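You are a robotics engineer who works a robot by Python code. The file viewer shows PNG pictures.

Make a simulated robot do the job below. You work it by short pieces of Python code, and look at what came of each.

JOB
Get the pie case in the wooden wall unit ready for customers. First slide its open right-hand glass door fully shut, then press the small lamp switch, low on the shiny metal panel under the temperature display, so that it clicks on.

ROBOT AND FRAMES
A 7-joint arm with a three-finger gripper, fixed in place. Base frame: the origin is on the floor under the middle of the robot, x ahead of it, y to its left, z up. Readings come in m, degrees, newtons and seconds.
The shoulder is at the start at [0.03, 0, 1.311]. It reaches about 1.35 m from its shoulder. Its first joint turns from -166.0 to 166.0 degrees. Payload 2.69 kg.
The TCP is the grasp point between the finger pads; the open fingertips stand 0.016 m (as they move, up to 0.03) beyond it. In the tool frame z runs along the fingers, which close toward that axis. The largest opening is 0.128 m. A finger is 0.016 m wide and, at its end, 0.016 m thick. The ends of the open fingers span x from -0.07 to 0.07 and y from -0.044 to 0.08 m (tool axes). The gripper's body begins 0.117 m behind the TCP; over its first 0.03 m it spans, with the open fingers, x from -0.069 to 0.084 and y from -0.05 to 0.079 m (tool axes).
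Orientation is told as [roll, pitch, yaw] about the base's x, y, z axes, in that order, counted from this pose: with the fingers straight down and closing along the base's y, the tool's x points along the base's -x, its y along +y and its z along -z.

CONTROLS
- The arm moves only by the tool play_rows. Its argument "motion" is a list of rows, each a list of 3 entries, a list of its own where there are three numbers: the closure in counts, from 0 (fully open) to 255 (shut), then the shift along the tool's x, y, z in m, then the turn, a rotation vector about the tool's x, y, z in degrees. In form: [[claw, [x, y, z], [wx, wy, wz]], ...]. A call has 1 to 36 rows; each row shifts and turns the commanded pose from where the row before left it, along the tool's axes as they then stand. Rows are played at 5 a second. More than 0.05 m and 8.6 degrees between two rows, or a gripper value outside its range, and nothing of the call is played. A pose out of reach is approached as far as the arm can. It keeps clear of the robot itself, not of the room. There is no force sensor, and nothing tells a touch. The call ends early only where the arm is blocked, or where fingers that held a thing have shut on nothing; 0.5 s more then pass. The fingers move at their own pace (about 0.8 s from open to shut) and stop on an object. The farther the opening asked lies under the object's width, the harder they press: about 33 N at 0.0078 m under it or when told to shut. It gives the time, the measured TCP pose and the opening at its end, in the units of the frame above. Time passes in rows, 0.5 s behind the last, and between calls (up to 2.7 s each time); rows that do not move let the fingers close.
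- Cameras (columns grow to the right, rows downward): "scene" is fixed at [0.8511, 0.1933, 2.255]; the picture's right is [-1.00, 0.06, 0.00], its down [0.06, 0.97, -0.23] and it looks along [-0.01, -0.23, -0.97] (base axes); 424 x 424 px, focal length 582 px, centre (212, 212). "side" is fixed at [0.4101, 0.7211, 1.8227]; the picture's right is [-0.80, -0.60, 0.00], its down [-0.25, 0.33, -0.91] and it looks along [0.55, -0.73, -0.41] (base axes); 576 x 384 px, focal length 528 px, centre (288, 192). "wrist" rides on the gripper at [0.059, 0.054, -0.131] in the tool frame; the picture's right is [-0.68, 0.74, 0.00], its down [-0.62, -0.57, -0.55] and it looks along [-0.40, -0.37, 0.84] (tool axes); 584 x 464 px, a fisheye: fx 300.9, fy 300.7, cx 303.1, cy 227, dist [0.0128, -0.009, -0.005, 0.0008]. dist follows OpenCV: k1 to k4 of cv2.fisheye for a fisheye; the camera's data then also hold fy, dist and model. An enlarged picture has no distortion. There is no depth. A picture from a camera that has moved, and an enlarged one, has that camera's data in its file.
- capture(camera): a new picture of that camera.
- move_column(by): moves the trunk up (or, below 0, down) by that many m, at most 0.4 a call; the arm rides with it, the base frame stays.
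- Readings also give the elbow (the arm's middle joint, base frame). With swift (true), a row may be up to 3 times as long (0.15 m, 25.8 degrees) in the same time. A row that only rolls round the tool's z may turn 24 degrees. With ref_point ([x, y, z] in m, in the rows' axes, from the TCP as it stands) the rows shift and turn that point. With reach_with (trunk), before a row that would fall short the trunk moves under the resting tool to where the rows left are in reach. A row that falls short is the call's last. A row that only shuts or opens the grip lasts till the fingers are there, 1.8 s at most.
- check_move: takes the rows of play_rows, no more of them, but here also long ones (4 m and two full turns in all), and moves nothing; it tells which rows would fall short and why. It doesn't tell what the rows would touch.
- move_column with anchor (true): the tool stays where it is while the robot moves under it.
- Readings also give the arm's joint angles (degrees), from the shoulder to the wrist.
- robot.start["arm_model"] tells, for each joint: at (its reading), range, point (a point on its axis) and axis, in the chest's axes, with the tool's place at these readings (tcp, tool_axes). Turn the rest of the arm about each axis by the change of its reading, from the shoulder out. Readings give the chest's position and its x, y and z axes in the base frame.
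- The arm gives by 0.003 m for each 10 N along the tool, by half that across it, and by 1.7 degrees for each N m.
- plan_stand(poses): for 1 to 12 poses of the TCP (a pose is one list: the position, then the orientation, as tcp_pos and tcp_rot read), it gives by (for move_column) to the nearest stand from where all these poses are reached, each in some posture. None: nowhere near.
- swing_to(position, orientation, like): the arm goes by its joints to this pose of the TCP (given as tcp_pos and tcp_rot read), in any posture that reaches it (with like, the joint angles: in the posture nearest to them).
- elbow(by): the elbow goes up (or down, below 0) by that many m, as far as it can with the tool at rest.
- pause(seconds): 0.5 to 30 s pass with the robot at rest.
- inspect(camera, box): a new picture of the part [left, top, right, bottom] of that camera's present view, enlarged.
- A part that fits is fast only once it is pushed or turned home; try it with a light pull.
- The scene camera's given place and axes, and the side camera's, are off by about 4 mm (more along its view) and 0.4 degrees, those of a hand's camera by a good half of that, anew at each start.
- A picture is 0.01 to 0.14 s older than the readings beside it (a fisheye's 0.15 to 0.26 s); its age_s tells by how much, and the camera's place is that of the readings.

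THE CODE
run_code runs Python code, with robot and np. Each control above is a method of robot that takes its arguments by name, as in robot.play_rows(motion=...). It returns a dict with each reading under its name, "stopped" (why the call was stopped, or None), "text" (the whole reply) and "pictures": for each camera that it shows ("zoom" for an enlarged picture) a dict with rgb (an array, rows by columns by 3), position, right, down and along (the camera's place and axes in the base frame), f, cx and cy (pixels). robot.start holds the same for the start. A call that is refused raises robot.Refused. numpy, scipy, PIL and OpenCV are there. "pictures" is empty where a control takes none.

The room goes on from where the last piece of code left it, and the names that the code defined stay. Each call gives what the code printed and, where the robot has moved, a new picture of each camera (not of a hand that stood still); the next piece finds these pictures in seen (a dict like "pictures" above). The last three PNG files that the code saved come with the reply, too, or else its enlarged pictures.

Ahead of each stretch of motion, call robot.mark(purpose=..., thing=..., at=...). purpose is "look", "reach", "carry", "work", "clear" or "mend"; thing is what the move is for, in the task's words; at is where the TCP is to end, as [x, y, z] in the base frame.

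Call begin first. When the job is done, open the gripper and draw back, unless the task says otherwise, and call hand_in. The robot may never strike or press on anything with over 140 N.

Request:
begin()

```text
The code runs in /workdir/runs/start0.
t: 0.0
tcp_pos: [0.6822, 0.0109, 1.604]
tcp_rot: [-0.1, 0.0, -0.1]
opening: 0.128
joint angles: [-1.0, 8.8, 3.1, 78.4, 0.0, 89.6, 1.0]
elbow: [0.1739, 0.0036, 1.8447]
trunk travel left (down, up): [-0.258, 0.092]
chest position: [-0.0001, 0.0007, 1.3098]
chest axes: [[1.0, -0.0002, -0.0001], [0.0002, 1.0, 0.0], [0.0001, 0.0, 1.0]]
at 0 s; pictures: scene, wrist, side
```

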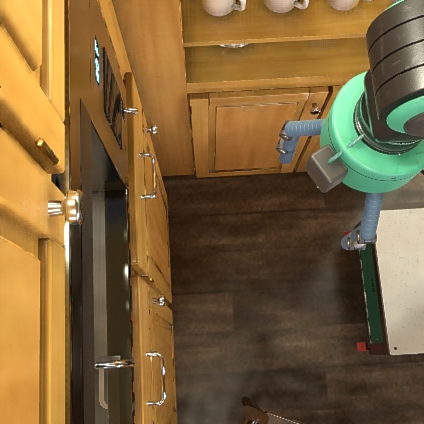

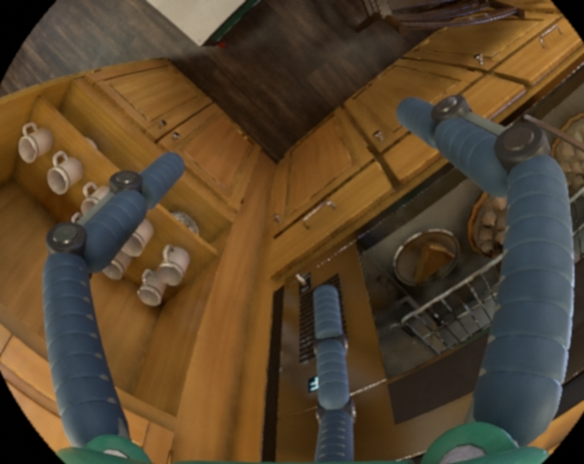

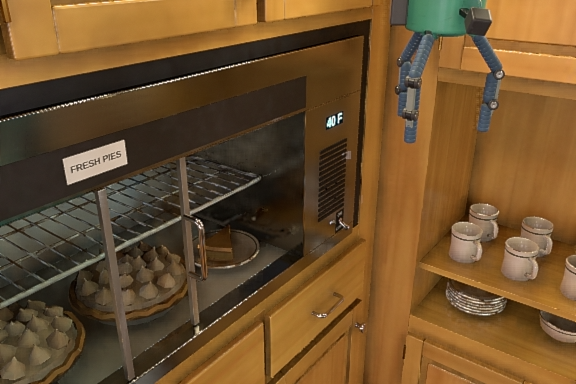

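```python
from PIL import Image
import json
print(robot.start.keys())
print(robot.start['arm_model'])
for k,p in robot.start['pictures'].items():
    print(k,{a:b for a,b in p.items() if a!='rgb'})
def save(p,name,s=1):
    im=Image.fromarray(p['rgb'])
    if s!=1: im=im.resize((int(im.width*s),int(im.height*s)),Image.LANCZOS)
    im.save(name)
z1=robot.inspect(camera='side',box=[290,160,386,256])['pictures']['zoom']
z2=robot.inspect(camera='side',box=[150,190,250,290])['pictures']['zoom']
z3=robot.inspect(camera='scene',box=[80,60,170,150])['pictures']['zoom']
for z in (z1,z2,z3):print(z['rgb'].shape,{a:b for a,b in z.items() if a!='rgb'})
```

```text
dict_keys(['stopped', 'text', 't', 'tcp_pos', 'tcp_rot', 'opening', 'joint angles', 'elbow', 'trunk travel left (down, up)', 'chest position', 'chest axes', 'pictures', 'arm_model'])
{'at': [-0.95, 8.83, 3.12, 78.43, -0.01, 89.61, 0.95], 'range': [[-164.0, 164.0], [-84.0, 118.0], [-26.0, 95.0], [2.0, 147.0], [-164.0, 164.0], [-115.0, 115.0], [-172.0, 172.0]], 'point': [[0.0299, 0.0, -0.1777], [0.0299, 0.0, 0.0003], [0.0722, 0.0007, 0.2726], [0.1733, 0.0023, 0.5329], [0.3364, 0.0051, 0.5768], [0.6823, 0.0108, 0.5745], [0.6823, 0.0108, 0.5045]], 'axis': [[0.0001, 0.0, -1.0], [-0.0166, 0.9999, 0.0], [-0.0166, 0.9999, 0.0], [-0.0166, 0.9999, 0.0], [0.9998, 0.0166, -0.0067], [-0.0167, 0.9999, -0.0001], [0.0002, -0.0001, -1.0]], 'slides': [False, False, False, False, False, False, False], 'tcp': [0.6823, 0.0108, 0.2945], 'tool_axes': [[-1.0, 0.0, -0.0002], [0.0, 1.0, -0.0001], [0.0002, -0.0001, -1.0]]}
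scene {'position': array([0.8511, 0.1933, 2.255 ]), 'right': array([-0.998 ,  0.0628,  0.    ]), 'down': array([ 0.0611,  0.971 , -0.2313]), 'along': array([-0.0145, -0.2309, -0.9729]), 'f': 582.5, 'cx': 212.0, 'cy': 212.0, 'age_s': 0.108}
wrist {'position': array([0.6226, 0.0644, 1.7349]), 'right': array([ 0.6762,  0.7366, -0.0009]), 'down': array([ 0.6167, -0.5653,  0.5479]), 'along': array([ 0.4031, -0.3711, -0.8365]), 'f': 300.9, 'cx': 303.1, 'cy': 227.0, 'fy': 300.7, 'dist': array([ 0.0128, -0.009 , -0.005 ,  0.0008]), 'model': 'fisheye', 'age_s': 0.218}
side {'position': array([0.4101, 0.7211, 1.8227]), 'right': array([-0.8009, -0.5988,  0.    ]), 'down': array([-0.248 ,  0.3317, -0.9102]), 'along': array([ 0.545 , -0.729 , -0.4142]), 'f': 527.5, 'cx': 288.0, 'cy': 192.0, 'age_s': 0.09}
(384, 576, 3) {'position': array([0.4101, 0.7211, 1.8227]), 'right': array([-0.8009, -0.5988,  0.    ]), 'down': array([-0.248 ,  0.3317, -0.9102]), 'along': array([ 0.545 , -0.729 , -0.4142]), 'f': 2110.1, 'cx': 88.0, 'cy': 128.0, 'age_s': 0.09}
(384, 576, 3) {'position': array([0.4101, 0.7211, 1.8227]), 'right': array([-0.8009, -0.5988,  0.    ]), 'down': array([-0.248 ,  0.3317, -0.9102]), 'along': array([ 0.545 , -0.729 , -0.4142]), 'f': 2025.7, 'cx': 625.9, 'cy': 7.7, 'age_s': 0.09}
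(424, 424, 3) {'position': array([0.8511, 0.1933, 2.255 ]), 'right': array([-0.998 ,  0.0628,  0.    ]), 'down': array([ 0.0611,  0.971 , -0.2313]), 'along': array([-0.0145, -0.2309, -0.9729]), 'f': 2744.1, 'cx': 621.9, 'cy': 716.1, 'age_s': 0.108}
at 0 s; pictures: 002_zoom.png, 003_zoom.png, 004_zoom.png
```

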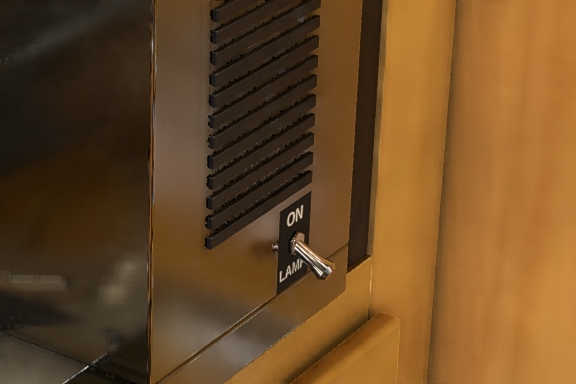

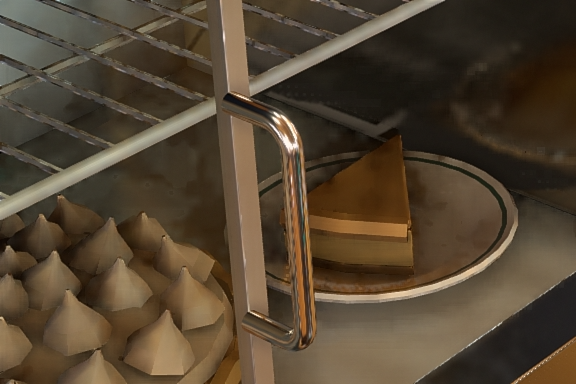

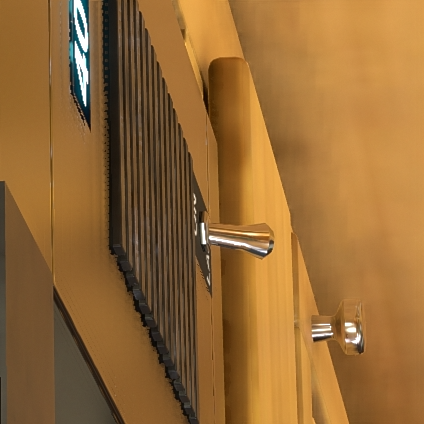

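```python
z4=robot.inspect(camera='side',box=[316,206,364,238])['pictures']['zoom']
z5=robot.inspect(camera='scene',box=[80,330,150,400])['pictures']['zoom']
z6=robot.inspect(camera='scene',box=[110,90,150,130])['pictures']['zoom']
for z in (z4,z5,z6):print(z['rgb'].shape,z['f'],z['cx'],z['cy'])
save(z4,'a.png',2);save(z5,'b.png',2);save(z6,'c.png',2)
```

```text
(384, 576, 3) 6330.2 -336.0 -168.0
(424, 424, 3) 3528.1 799.5 -714.7
(424, 424, 3) 6174.1 1081.2 1293.2
at 0 s; pictures: a.png, b.png, c.png
```

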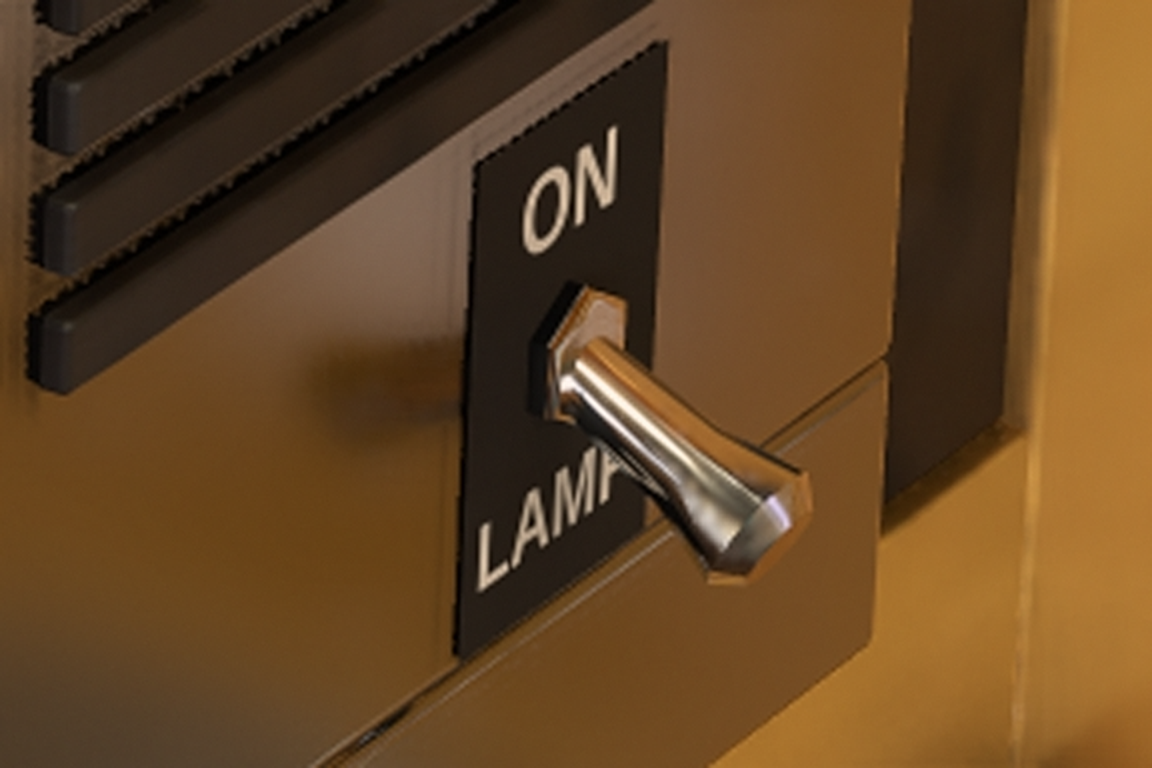

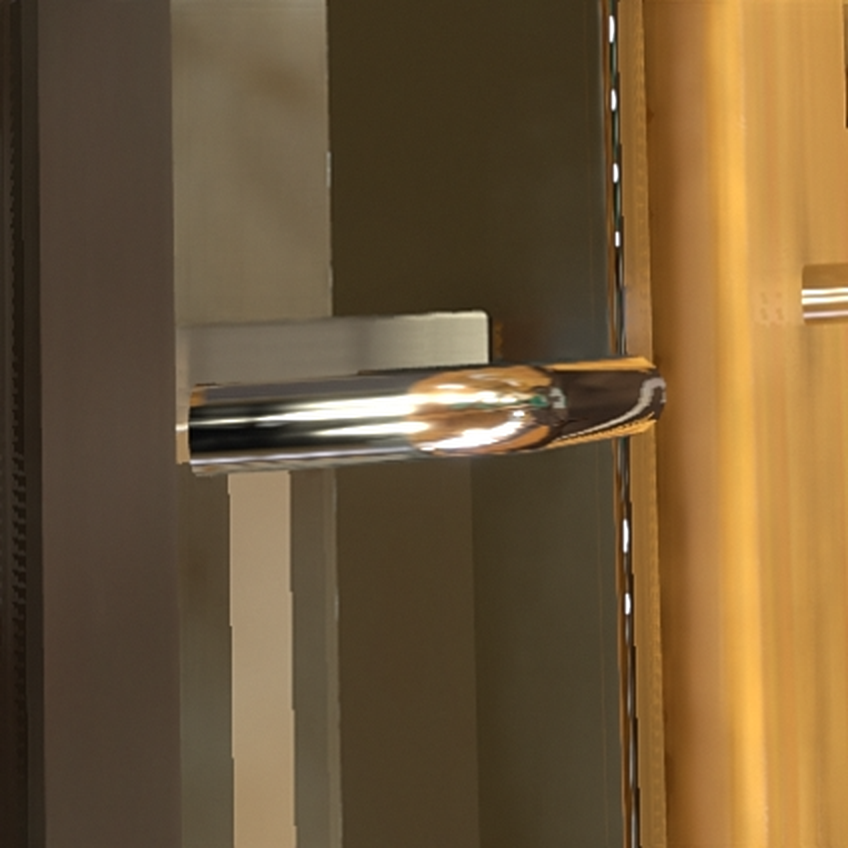

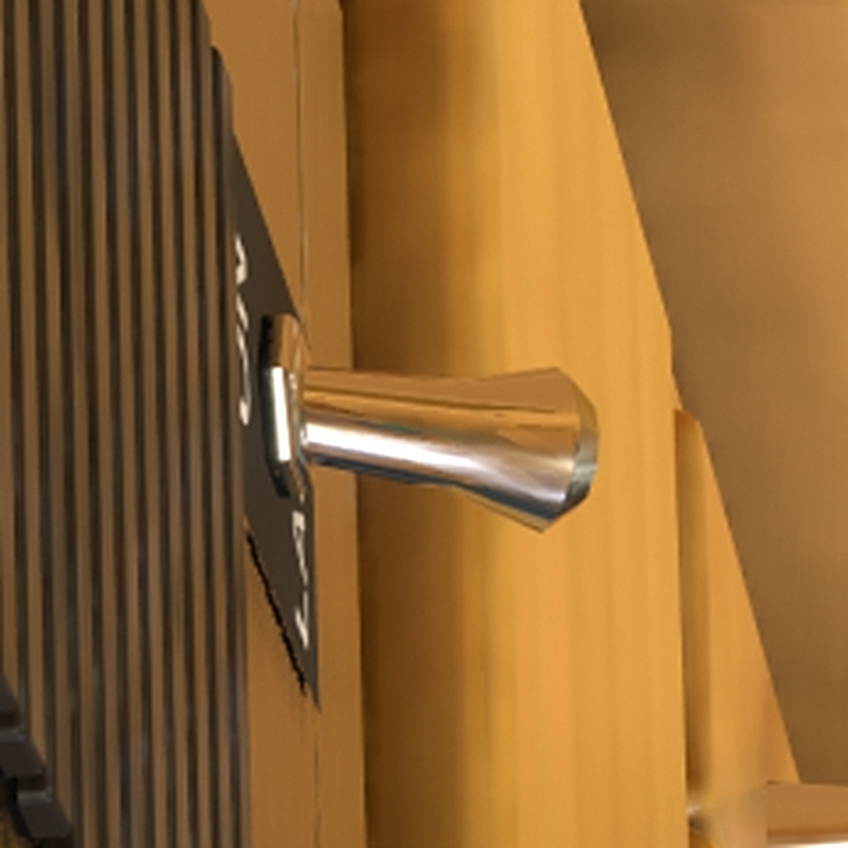

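```python
import cv2
def ray(p,u,v):
    if p.get('model')=='fisheye':
        K=np.array([[p['f'],0,p['cx']],[0,p['fy'],p['cy']],[0,0,1]])
        x,y=cv2.fisheye.undistortPoints(np.array([[[u,v]]],float),K,np.array(p['dist']))[0,0]
    else:
        x=(u-p['cx'])/p['f'];y=(v-p['cy'])/p['f']
    d=p['along']+x*p['right']+y*p['down']
    return np.array(p['position']),d/np.linalg.norm(d)
def tri(*rs):
    A=np.zeros((3,3));b=np.zeros(3)
    for o,d in rs:
        M=np.eye(3)-np.outer(d,d);A+=M;b+=M@o
    x=np.linalg.solve(A,b)
    return x.round(4),[round(float(np.linalg.norm(np.cross(x-o,d))),4) for o,d in rs]
def proj(p,X):
    d=np.array(X)-p['position'];c=np.array([d@p['right'],d@p['down'],d@p['along']])
    if p.get('model')=='fisheye':
        K=np.array([[p['f'],0,p['cx']],[0,p['fy'],p['cy']],[0,0,1]])
        return cv2.fisheye.projectPoints(c.reshape(1,1,3),np.zeros(3),np.zeros(3),K,np.array(p['dist']))[0][0,0]
    return np.array([p['cx']+p['f']*c[0]/c[2],p['cy']+p['f']*c[1]/c[2]])
print('tip',tri(ray(z4,772/2,535/2),ray(z6,592/2,455/2)))
print('bulb',tri(ray(z4,755/2,522/2),ray(z6,548/2,450/2)))
print('root',tri(ray(z4,587/2,368/2),ray(z6,305/2,412/2)))
print('handle top root',tri(ray(z2,228,103),ray(z5,190/2,428/2)))
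print('handle top bend',tri(ray(z2,282,128),ray(z5,470/2,412/2)))
print('handle bottom bend',tri(ray(z2,300,338),ray(z5,620/2,398/2)))
z7=robot.inspect(camera='side',box=[80,100,380,384])['pictures']['zoom']
z8=robot.inspect(camera='scene',box=[50,80,190,220])['pictures']['zoom']
z9=robot.inspect(camera='wrist',box=[260,220,400,330])['pictures']['zoom']
for z in (z7,z8,z9):print(z['rgb'].shape,z['f'],z['cx'],z['cy'])
save(z7,'a.png',2);save(z8,'b.png',2);save(z9,'c.png',2)
```

```text
tip (array([ 0.9635, -0.2586,  1.219 ]), [0.0009, 0.0009])
bulb (array([ 0.9669, -0.2599,  1.2188]), [0.0016, 0.0016])
root (array([ 0.9872, -0.2601,  1.2298]), [0.0015, 0.0015])
handle top root (array([1.012 , 0.2027, 1.4248]), [0.0006, 0.0006])
handle top bend (array([0.9801, 0.2026, 1.4227]), [0.001, 0.001])
handle bottom bend (array([0.9774, 0.2037, 1.3192]), [0.0005, 0.0005])
(384, 576, 3) 713.3 366.4 124.4
(424, 424, 3) 1764.0 490.6 399.8
(584, 584, 3) 1174.4 176.1 89.3
at 0 s; pictures: a.png, b.png, c.png
```

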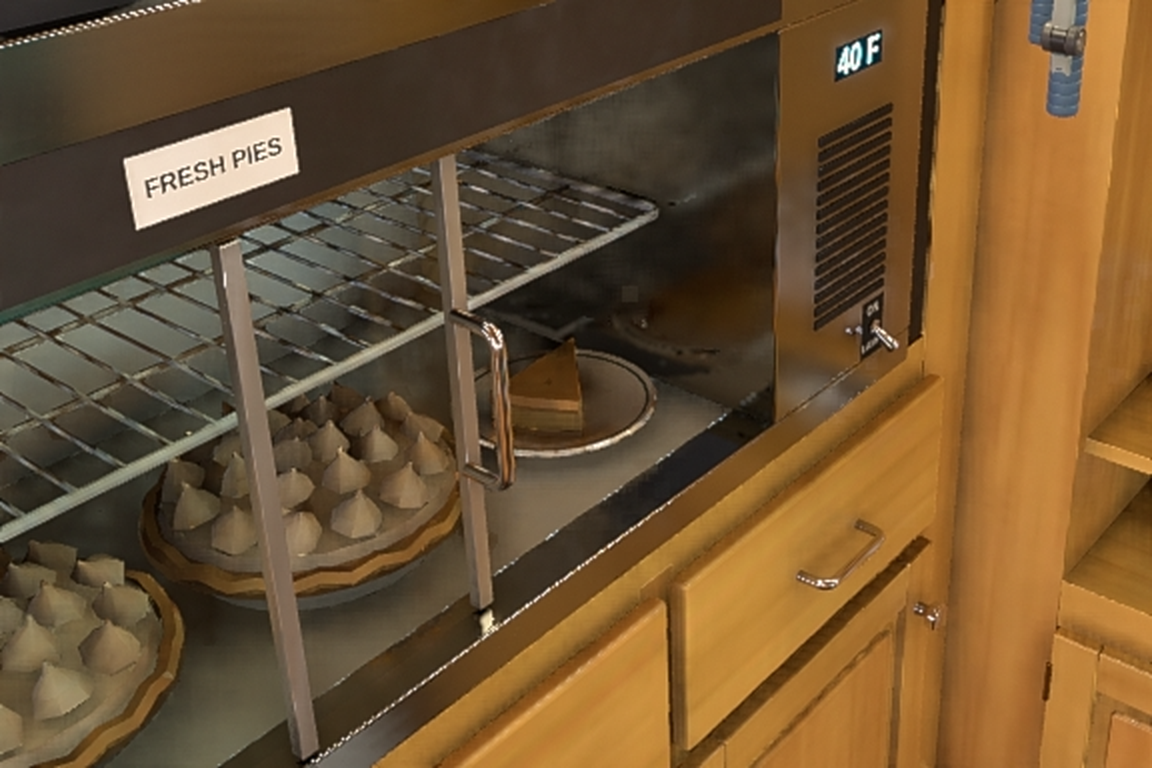

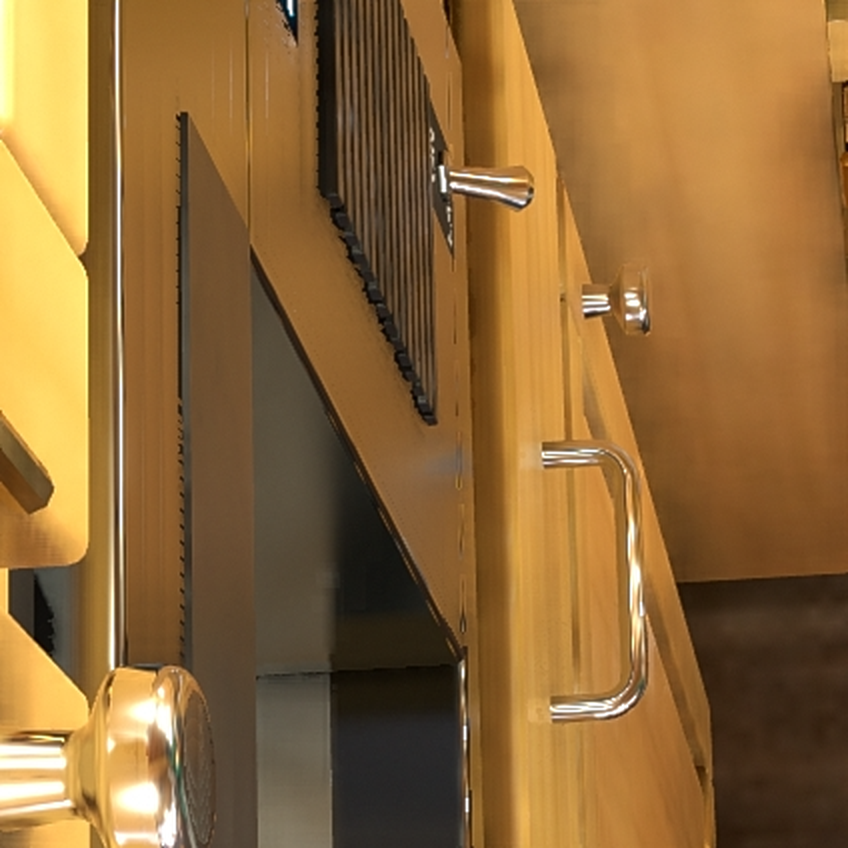

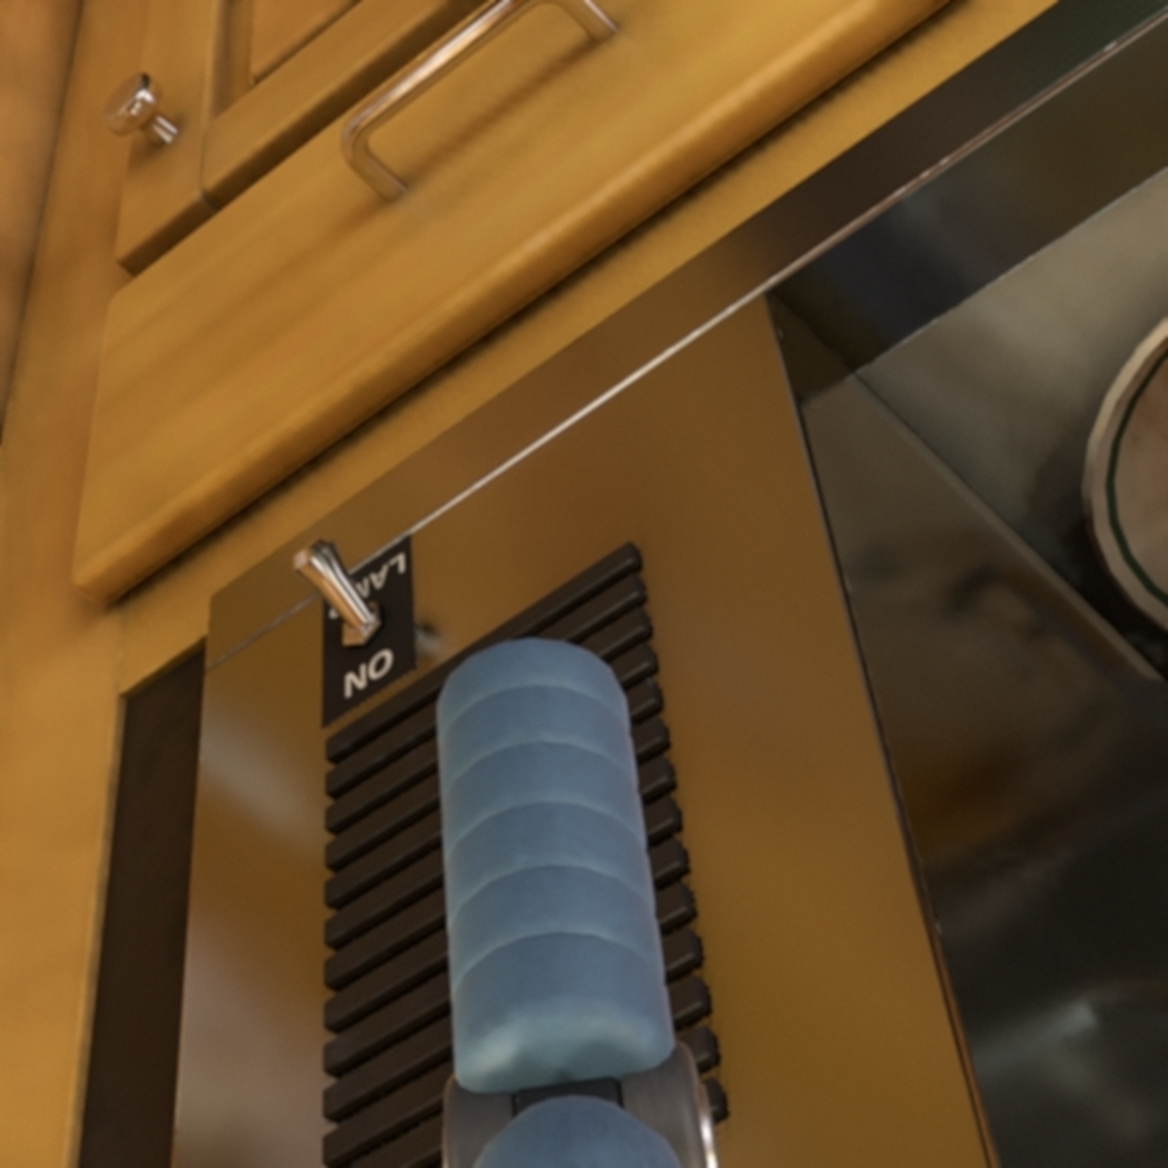

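```python
print('jamb bottom',tri(ray(z7,776/2,421/2),ray(z8,463/2,655/2),ray(z9,765/2,291/2)))
print('jamb bottom',tri(ray(z7,776/2,421/2),ray(z8,463/2,655/2)))
print('jamb top',tri(ray(z7,778/2,33/2),ray(z8,251/2,250/2)))
print('bulb',tri(ray(z4,755/2,522/2),ray(z6,548/2,450/2),ray(z9,318/2,563/2)))
print('root',tri(ray(z4,587/2,368/2),ray(z6,305/2,412/2),ray(z9,362/2,622/2)))
print('plate bl',tri(ray(z4,457/2,660/2),ray(z6,318/2,708/2),ray(z9,411/2,535/2)))
print('plate tr',tri(ray(z4,666/2,41/2),ray(z6,233/2,130/2),ray(z9,323/2,726/2)))
print('drawer handle r',tri(ray(z7,859/2,524/2),ray(z8,542/2,455/2),ray(z9,398/2,193/2)))
print('drawer handle l',tri(ray(z7,800/2,576/2),ray(z8,551/2,711/2),ray(z9,608/2,32/2)))
z10=robot.inspect(camera='wrist',box=[400,60,584,260])['pictures']['zoom']
z11=robot.inspect(camera='side',box=[110,270,260,384])['pictures']['zoom']
z12=robot.inspect(camera='scene',box=[0,170,254,424])['pictures']['zoom']
save(z10,'a.png',2);save(z11,'b.png',2);save(z12,'c.png',2)
```

```text
jamb bottom (array([ 0.9902, -0.1138,  1.201 ]), [0.0024, 0.0028, 0.0036])
jamb bottom (array([ 0.9912, -0.1132,  1.2035]), [0.0016, 0.0016])
jamb top (array([ 0.9912, -0.1109,  1.5344]), [0.0003, 0.0003])
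bulb (array([ 0.9668, -0.2625,  1.217 ]), [0.0008, 0.003, 0.0026])
root (array([ 0.987 , -0.2629,  1.2273]), [0.0014, 0.0031, 0.003])
plate bl (array([ 0.9902, -0.2457,  1.2   ]), [0.0016, 0.003, 0.0031])
plate tr (array([ 0.9879, -0.2774,  1.2579]), [0.0015, 0.0043, 0.0041])
drawer handle r (array([ 0.9814, -0.2393,  1.0309]), [0.0023, 0.0044, 0.0037])
drawer handle l (array([ 0.9817, -0.1421,  1.03  ]), [0.0024, 0.004, 0.0039])
at 0 s; pictures: a.png, b.png, c.png
```

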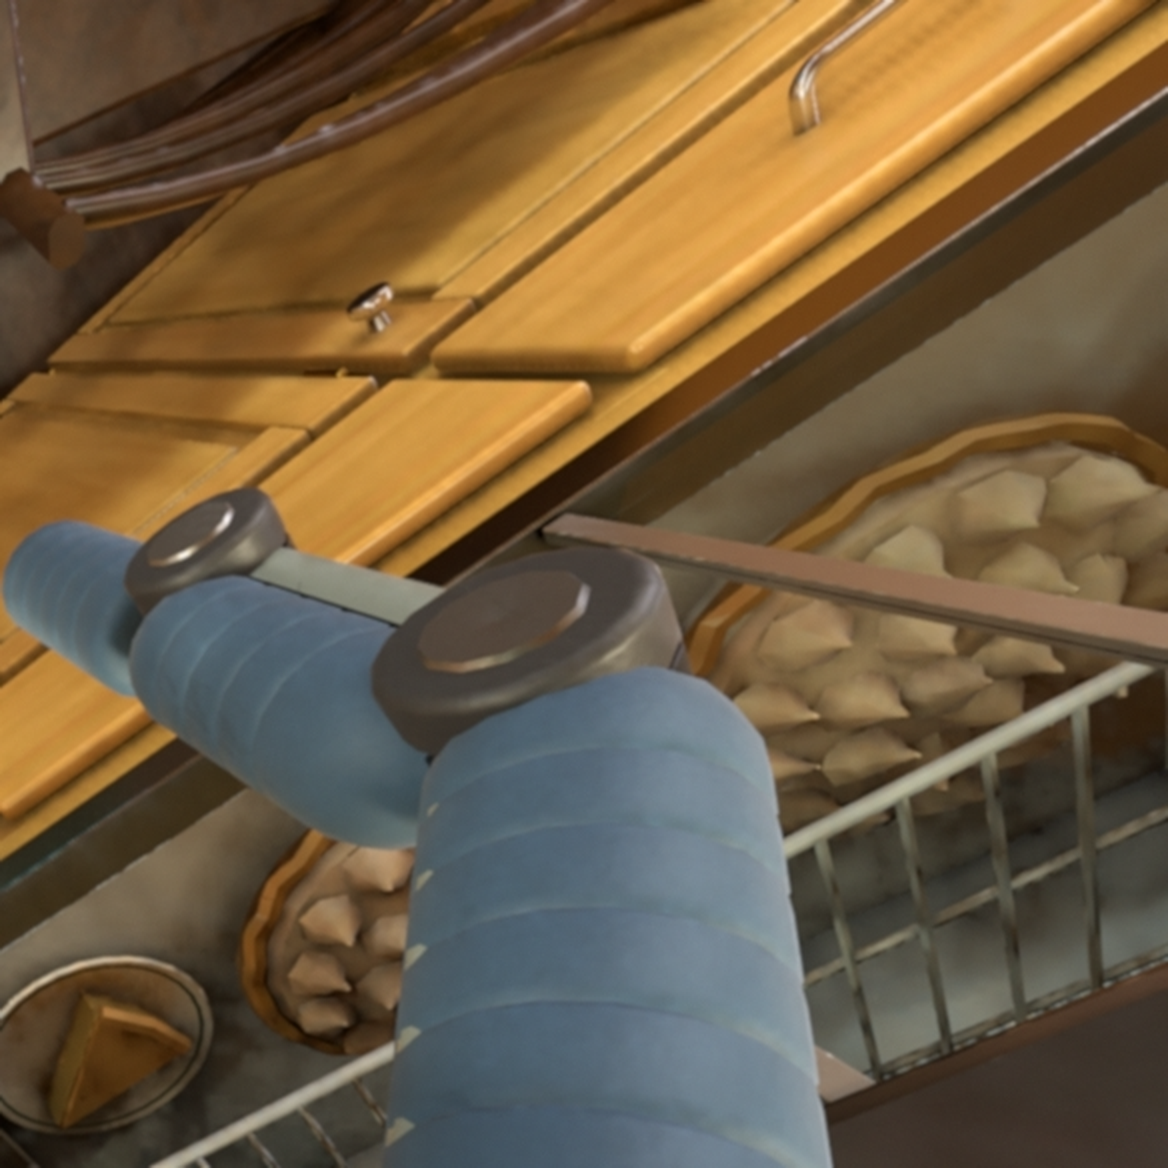

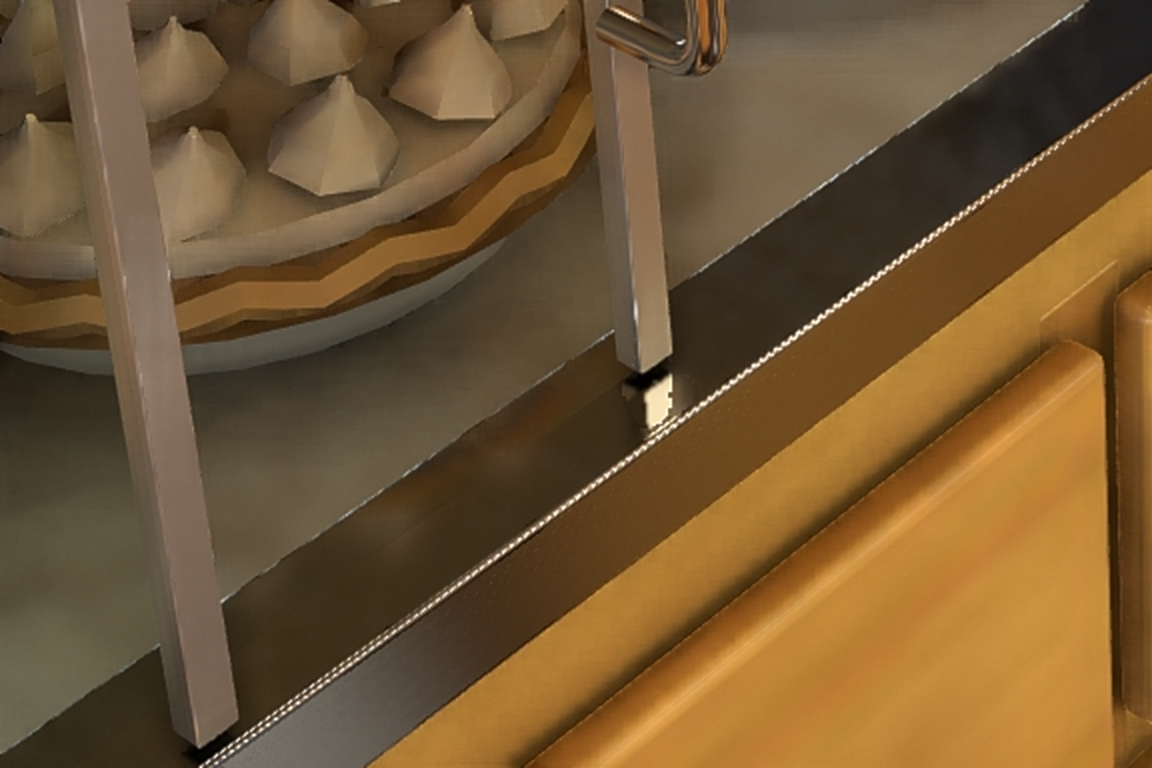

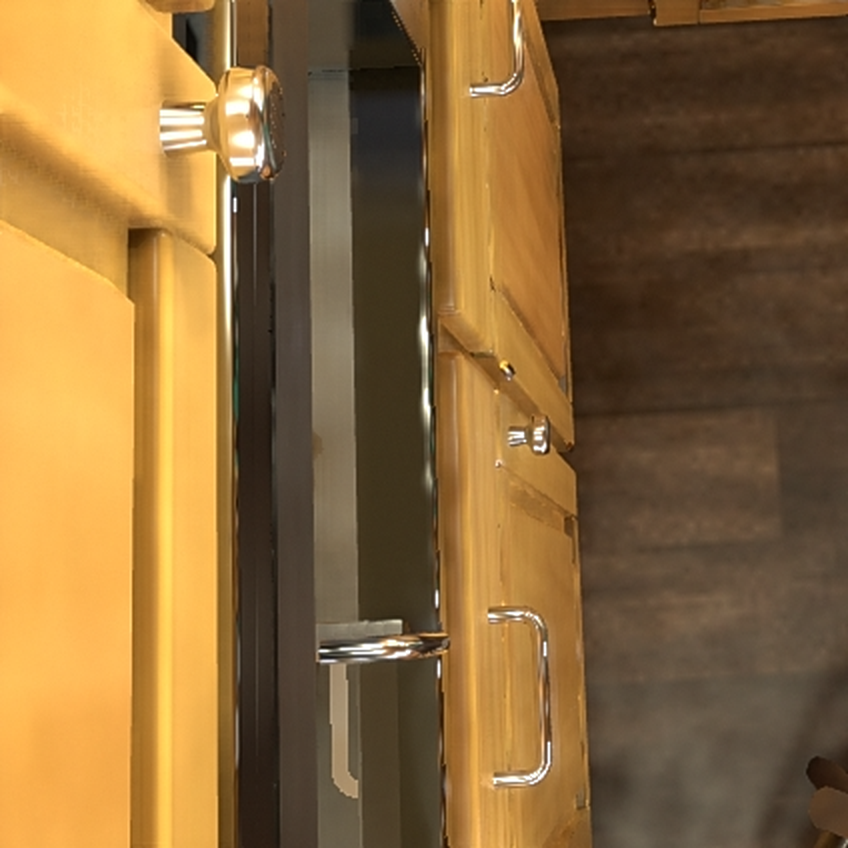

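```python
from scipy.spatial.transform import Rotation as Rot, Slerp
from scipy.optimize import least_squares
def hit(r,ax,val):
    o,d=r;return (o+d*(val-o[ax])/d[ax]).round(4)
for uv in [(205,765),(650,437),(1150,78)]: print('sill side',hit(ray(z11,uv[0]/2,uv[1]/2),2,1.2025))
print('sill side',hit(ray(z7,776/2,421/2),2,1.2025))
for uv in [(423,70),(431,400),(442,840)]: print('sill scene',hit(ray(z12,uv[0]/2,uv[1]/2),2,1.2025))
for uv in [(617,360),(641,374),(672,352),(174,733),(197,749),(238,719)]: print('stile foot',hit(ray(z11,uv[0]/2,uv[1]/2),2,1.205))
S=robot.start['pictures']
print('shelf corner',tri(ray(S['side'],420,263),ray(S['scene'],183,44)))
print('lower shelf corner',tri(ray(S['side'],411,314),ray(S['scene'],187,84)))
am=robot.start['arm_model'];chest=np.array(robot.start['chest position'])
R0=np.diag([-1.,1,-1])
def rpy2R(r): return Rot.from_euler('xyz',r,degrees=True).as_matrix()@R0
def R2rpy(R): return Rot.from_matrix(R@R0.T).as_euler('xyz',degrees=True)
def fk(q,pts=False):
    R=np.eye(3);t=np.zeros(3);P=[]
    for i in range(7):
        a=np.array(am['axis'][i]);a/=np.linalg.norm(a);p=np.array(am['point'][i])
        P.append(R@p+t+chest)
        Ri=Rot.from_rotvec(a*np.radians(q[i]-am['at'][i])).as_matrix()
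        t=t+R@(p-Ri@p);R=R@Ri
    out=(R@np.array(am['tcp'])+t+chest,R@np.array(am['tool_axes']).T)
    return out+(np.array(P),) if pts else out
def ik(p,R,q0):
    q0=np.array(q0,float);lo,hi=np.array(am['range']).T
    def f(q):
        a,b=fk(q);return np.r_[(a-p)*1000,np.degrees(Rot.from_matrix(b@R.T).as_rotvec())*10,(q-q0)*0.01]
    return least_squares(f,q0,bounds=(lo,hi)).x
q0=np.array(robot.start['joint angles'])
Rh=rpy2R([0,-90,0])
for p in [(0.84,0.25,1.38),(0.965,0.25,1.37),(0.965,-0.085,1.37),(0.95,-0.26,1.19)]:
    print(p,ik(np.array(p),Rh,[0,30,15,90,0,-45,0]).round(1))
qa=ik(np.array((0.84,0.25,1.38)),Rh,[0,30,15,90,0,-45,0])
for s in np.linspace(0,1,9):
    a,b=fk(q0+(qa-q0)*s);print(a.round(3),b[:,2].round(2))
print(robot.plan_stand(poses=[[0.84,0.25,1.38,0,-90,0],[0.965,0.25,1.37,0,-90,0],[0.965,-0.085,1.37,0,-90,0],[0.95,-0.26,1.19,0,-90,0]])['text'])
```

```text
sill side [0.9888 0.3637 1.2025]
sill side [0.9898 0.2191 1.2025]
sill side [0.9879 0.0096 1.2025]
sill side [ 0.9909 -0.1157  1.2025]
sill scene [ 0.9924 -0.1069  1.2025]
sill scene [0.9934 0.0778 1.2025]
sill scene [0.9945 0.3029 1.2025]
stile foot [1.0175 0.2042 1.205 ]
stile foot [1.008  0.2045 1.205 ]
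stile foot [1.0081 0.1929 1.205 ]
stile foot [1.0007 0.3631 1.205 ]
stile foot [0.9921 0.363  1.205 ]
stile foot [0.9922 0.3511 1.205 ]
shelf corner (array([ 0.8711, -0.5027,  1.0328]), [0.0044, 0.0044])
lower shelf corner (array([ 0.8701, -0.4787,  0.8737]), [0.004, 0.004])
(0.84, 0.25, 1.38) [-25.2  15.3  19.1 111.8  29.5 -59.8 -15.9]
(0.965, 0.25, 1.37) [-20.8  26.   16.3  97.7  26.4 -53.1 -16.6]
(0.965, -0.085, 1.37) [  7.5  21.8  18.7 102.   -9.4 -52.9   5.7]
(0.95, -0.26, 1.19) [ 22.2  37.3  22.8  94.  -24.4 -66.1  10.4]
[0.682 0.012 1.605] [ 0.  0. -1.]
[0.754 0.069 1.543] [ 0.2   0.08 -0.98]
[0.812 0.126 1.493] [ 0.38  0.15 -0.91]
[0.856 0.178 1.454] [ 0.55  0.21 -0.81]
[0.885 0.218 1.425] [ 0.7   0.23 -0.68]
[0.898 0.246 1.403] [ 0.82  0.22 -0.52]
[0.895 0.259 1.388] [ 0.92  0.17 -0.36]
[0.876 0.259 1.381] [ 0.98  0.09 -0.18]
[0.84 0.25 1.38] [1. 0. 0.]
by: 0.0
at 0 s; pictures: scene, wrist, side
```

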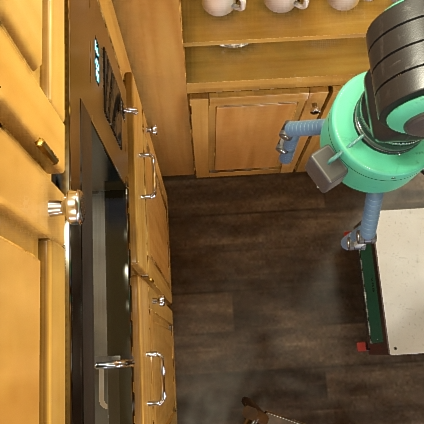

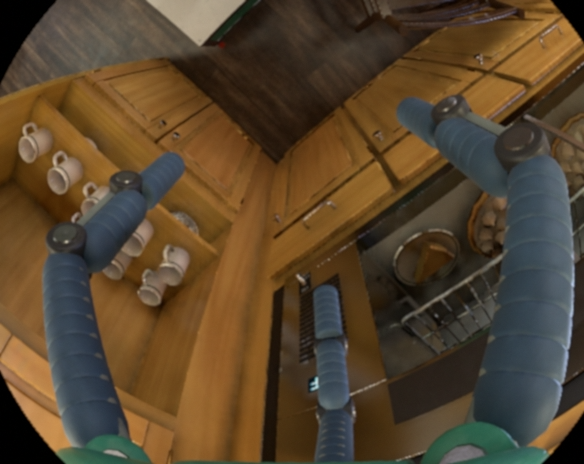

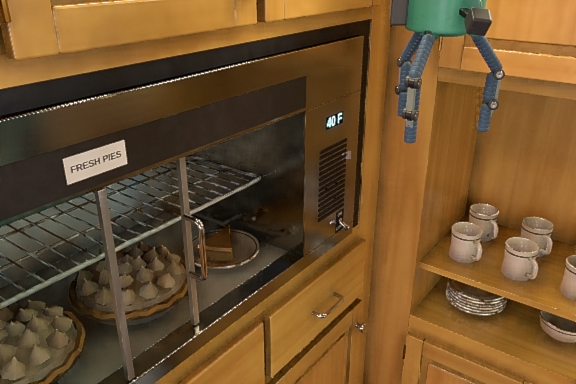

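```python
def rows_from(p0,Rs,poses,claw):
    rows=[];p=np.array(p0,float);R=Rs
    for i,(pn,Rn) in enumerate(poses):
        c=claw[i] if hasattr(claw,'__len__') else claw
        rows.append([int(c),[float(x) for x in R.T@(np.array(pn)-p)],[float(x) for x in np.degrees(Rot.from_matrix(R.T@Rn).as_rotvec())]])
        p=np.array(pn,float);R=Rn
    return rows
def bez(P,s):
    P=[np.array(x,float) for x in P]
    while len(P)>1:P=[a+(b-a)*s for a,b in zip(P,P[1:])]
    return P[0]
def sm(s): s=np.clip(s,0,1);return s*s*(3-2*s)
p0=np.array(robot.start['tcp_pos']);Rs=rpy2R(robot.start['tcp_rot'])
N=22;poses=[];pA=np.array([0.92,0.245,1.372])
for i in range(1,N+1):
    u=i/N
    p=bez([p0,[0.74,0.08,1.47],[0.78,0.245,1.372],pA],sm(u))
    az=np.degrees(np.arctan2(p[1],p[0]-0.03))
    pit=-90*sm(u/0.85)
    yaw=az*(1-sm((u-0.55)/0.45))
    Rz=rpy2R([0,pit,yaw])
    # least roll: keep the tool's y as near the base's y as it can be
    z=Rz[:,2];y=np.array([0,1.,0]);y=y-z*(y@z);y/=np.linalg.norm(y)
    poses.append((p,np.c_[np.cross(y,z),y,z]))
claw=[min(255,int(255*(i+1)/10)) for i in range(N)]
rows1=rows_from(p0,Rs,poses,claw)
print(max(np.linalg.norm(r[1]) for r in rows1),max(np.linalg.norm(r[2]) for r in rows1))
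q=q0
for p,R in poses:
    q=ik(p,R,q);print(p.round(3),q.round(0))
ext=poses+[(np.array([0.965,0.245,1.372]),Rh),(np.array([0.965,-0.085,1.372]),Rh),(np.array([0.91,-0.085,1.372]),Rh),(np.array([0.94,-0.26,1.19]),Rh)]
r=robot.check_move(motion=rows_from(p0,Rs,ext,claw+[255]*4));print(r['text']);print(r.keys())
```

```text
0.030955852261711127 7.335726506243386
[0.683 0.012 1.602] [-1.  8.  3. 79. -0. 88.  1.]
[0.686 0.016 1.595] [-1.  7.  4. 81. -0. 85.  1.]
[0.691 0.022 1.584] [-2.  6.  5. 83.  0. 80.  2.]
[0.697 0.031 1.57 ] [-3.  3.  6. 86.  0. 74.  3.]
[0.704 0.043 1.553] [-4.  1.  8. 90.  0. 66.  3.]
[0.713 0.057 1.535] [-5. -2.  9. 94.  0. 57.  4.]
[0.722 0.073 1.515] [-6. -4. 12. 98.  0. 46.  5.]
[0.733 0.092 1.495] [ -7.  -6.  14. 102.   0.  35.   6.]
[0.744 0.112 1.475] [ -9.  -8.  17. 105.   0.  23.   6.]
[0.757 0.133 1.455] [-10.  -8.  20. 108.   0.  11.   6.]
[0.77  0.154 1.438] [-12.  -7.  21. 110.  -3.  -1.  10.]
[0.785 0.174 1.422] [-13.  -6.  24. 111.  -0. -13.   6.]
[0.801 0.192 1.408] [-14.  -4.  27. 111.   1. -23.   4.]
[0.818 0.207 1.397] [-15.  -1.  29. 109.   4. -33.   1.]
[0.835 0.22  1.388] [-17.   2.  31. 107.   7. -41.  -3.]
[0.853 0.23  1.381] [-18.   5.  32. 105.  11. -47.  -6.]
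[0.87  0.237 1.377] [-19.   8.  33. 102.  15. -51.  -9.]
[0.886 0.241 1.374] [-20.  10.  32. 100.  18. -54. -11.]
[0.899 0.244 1.373] [-21.  12.  32.  98.  22. -54. -13.]
[0.91  0.245 1.372] [-21.  14.  31.  96.  25. -54. -15.]
[0.917 0.245 1.372] [-22.  15.  31.  95.  27. -54. -17.]
[0.92  0.245 1.372] [-22.  15.  31.  95.  27. -54. -17.]
every row is in reach
dict_keys(['stopped', 'text', 'every row is in reach', 'pictures'])
at 0 s; pictures: scene, wrist, side
```

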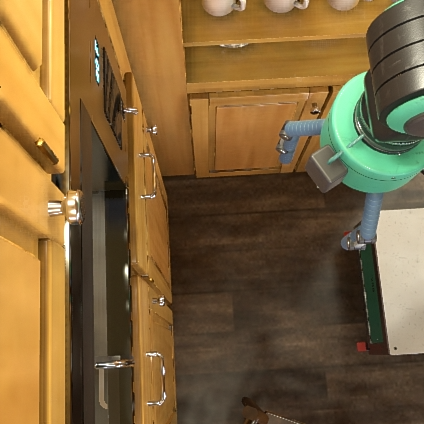

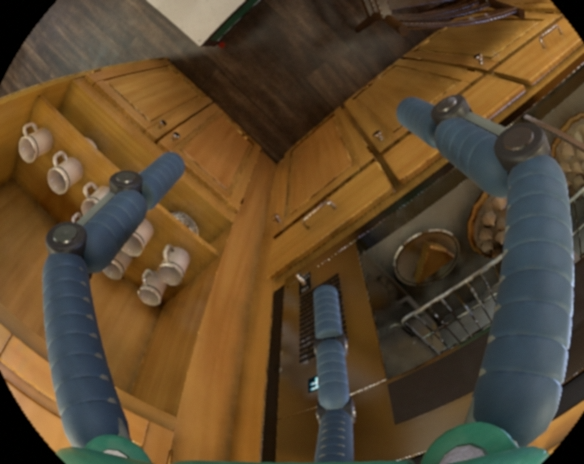

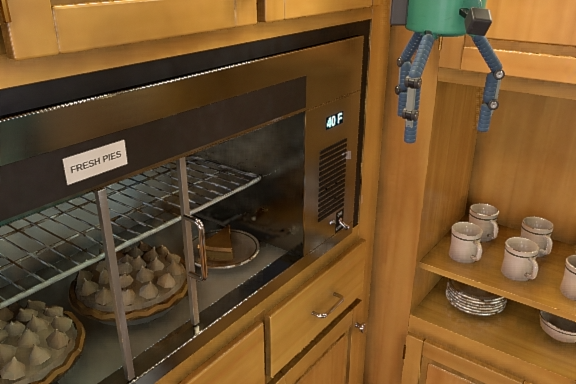

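```python
robot.mark(purpose='reach',thing='handle of the right-hand glass door',at=[float(x) for x in pA])
r=robot.play_rows(motion=rows1);print(r['text'])
```

```text
t: 4.9
tcp_pos: [0.9199, 0.246, 1.3709]
tcp_rot: [34.4, -89.8, -34.2]
opening: 0.0025
joint angles: [-21.8, 13.4, 33.5, 93.2, 27.3, -53.3, -17.1]
elbow: [0.3055, 0.113, 1.733]
joints allow a turn about the tool's z of: [190.0, -150.0]
trunk travel left (down, up): [-0.258, 0.092]
chest position: [0.0001, 0.001, 1.3098]
chest axes: [[1.0, -0.0002, -0.0003], [0.0002, 1.0, -0.0002], [0.0003, 0.0002, 1.0]]
at 5 s; pictures: scene, wrist, side
```

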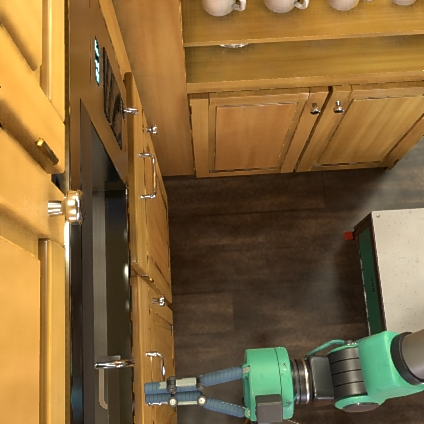

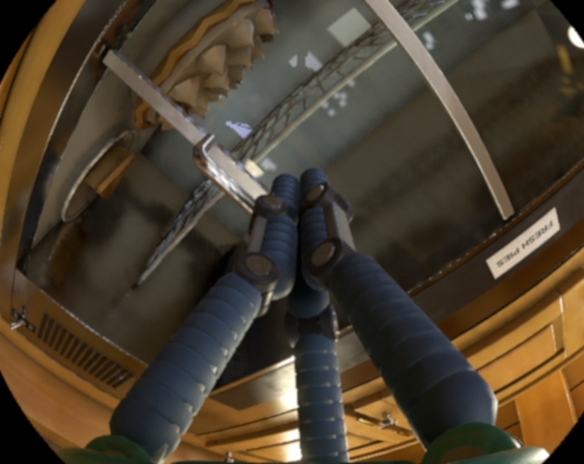

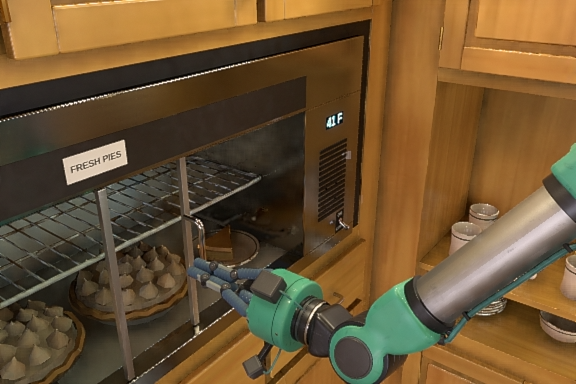

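```python
W1=seen['wrist']
y1=robot.inspect(camera='scene',box=[90,324,190,424])['pictures']['zoom']
y2=robot.inspect(camera='side',box=[150,205,285,295])['pictures']['zoom']
y3=robot.inspect(camera='wrist',box=[180,100,360,280])['pictures']['zoom']
save(y1,'a.png',2);save(y2,'b.png',2);save(y3,'c.png',2)
T=np.array(r['tcp_pos'])
for y in (y1,y2,y3):
    print([ (2*proj(y,T+np.array([d,0,0]))).round(0) for d in (0,0.016,0.03)], (2*proj(y,[0.9774,0.2037,1.3192])).round(0))
```

```text
[array([653., 566.]), array([560., 572.]), array([479., 577.])] [351. 327.]
[array([491., 595.]), array([428., 565.]), array([374., 540.])] [451. 623.]
[array([799., 779.]), array([799., 691.]), array([799., 625.])] [205. 439.]
at 5 s; pictures: a.png, b.png, c.png
```

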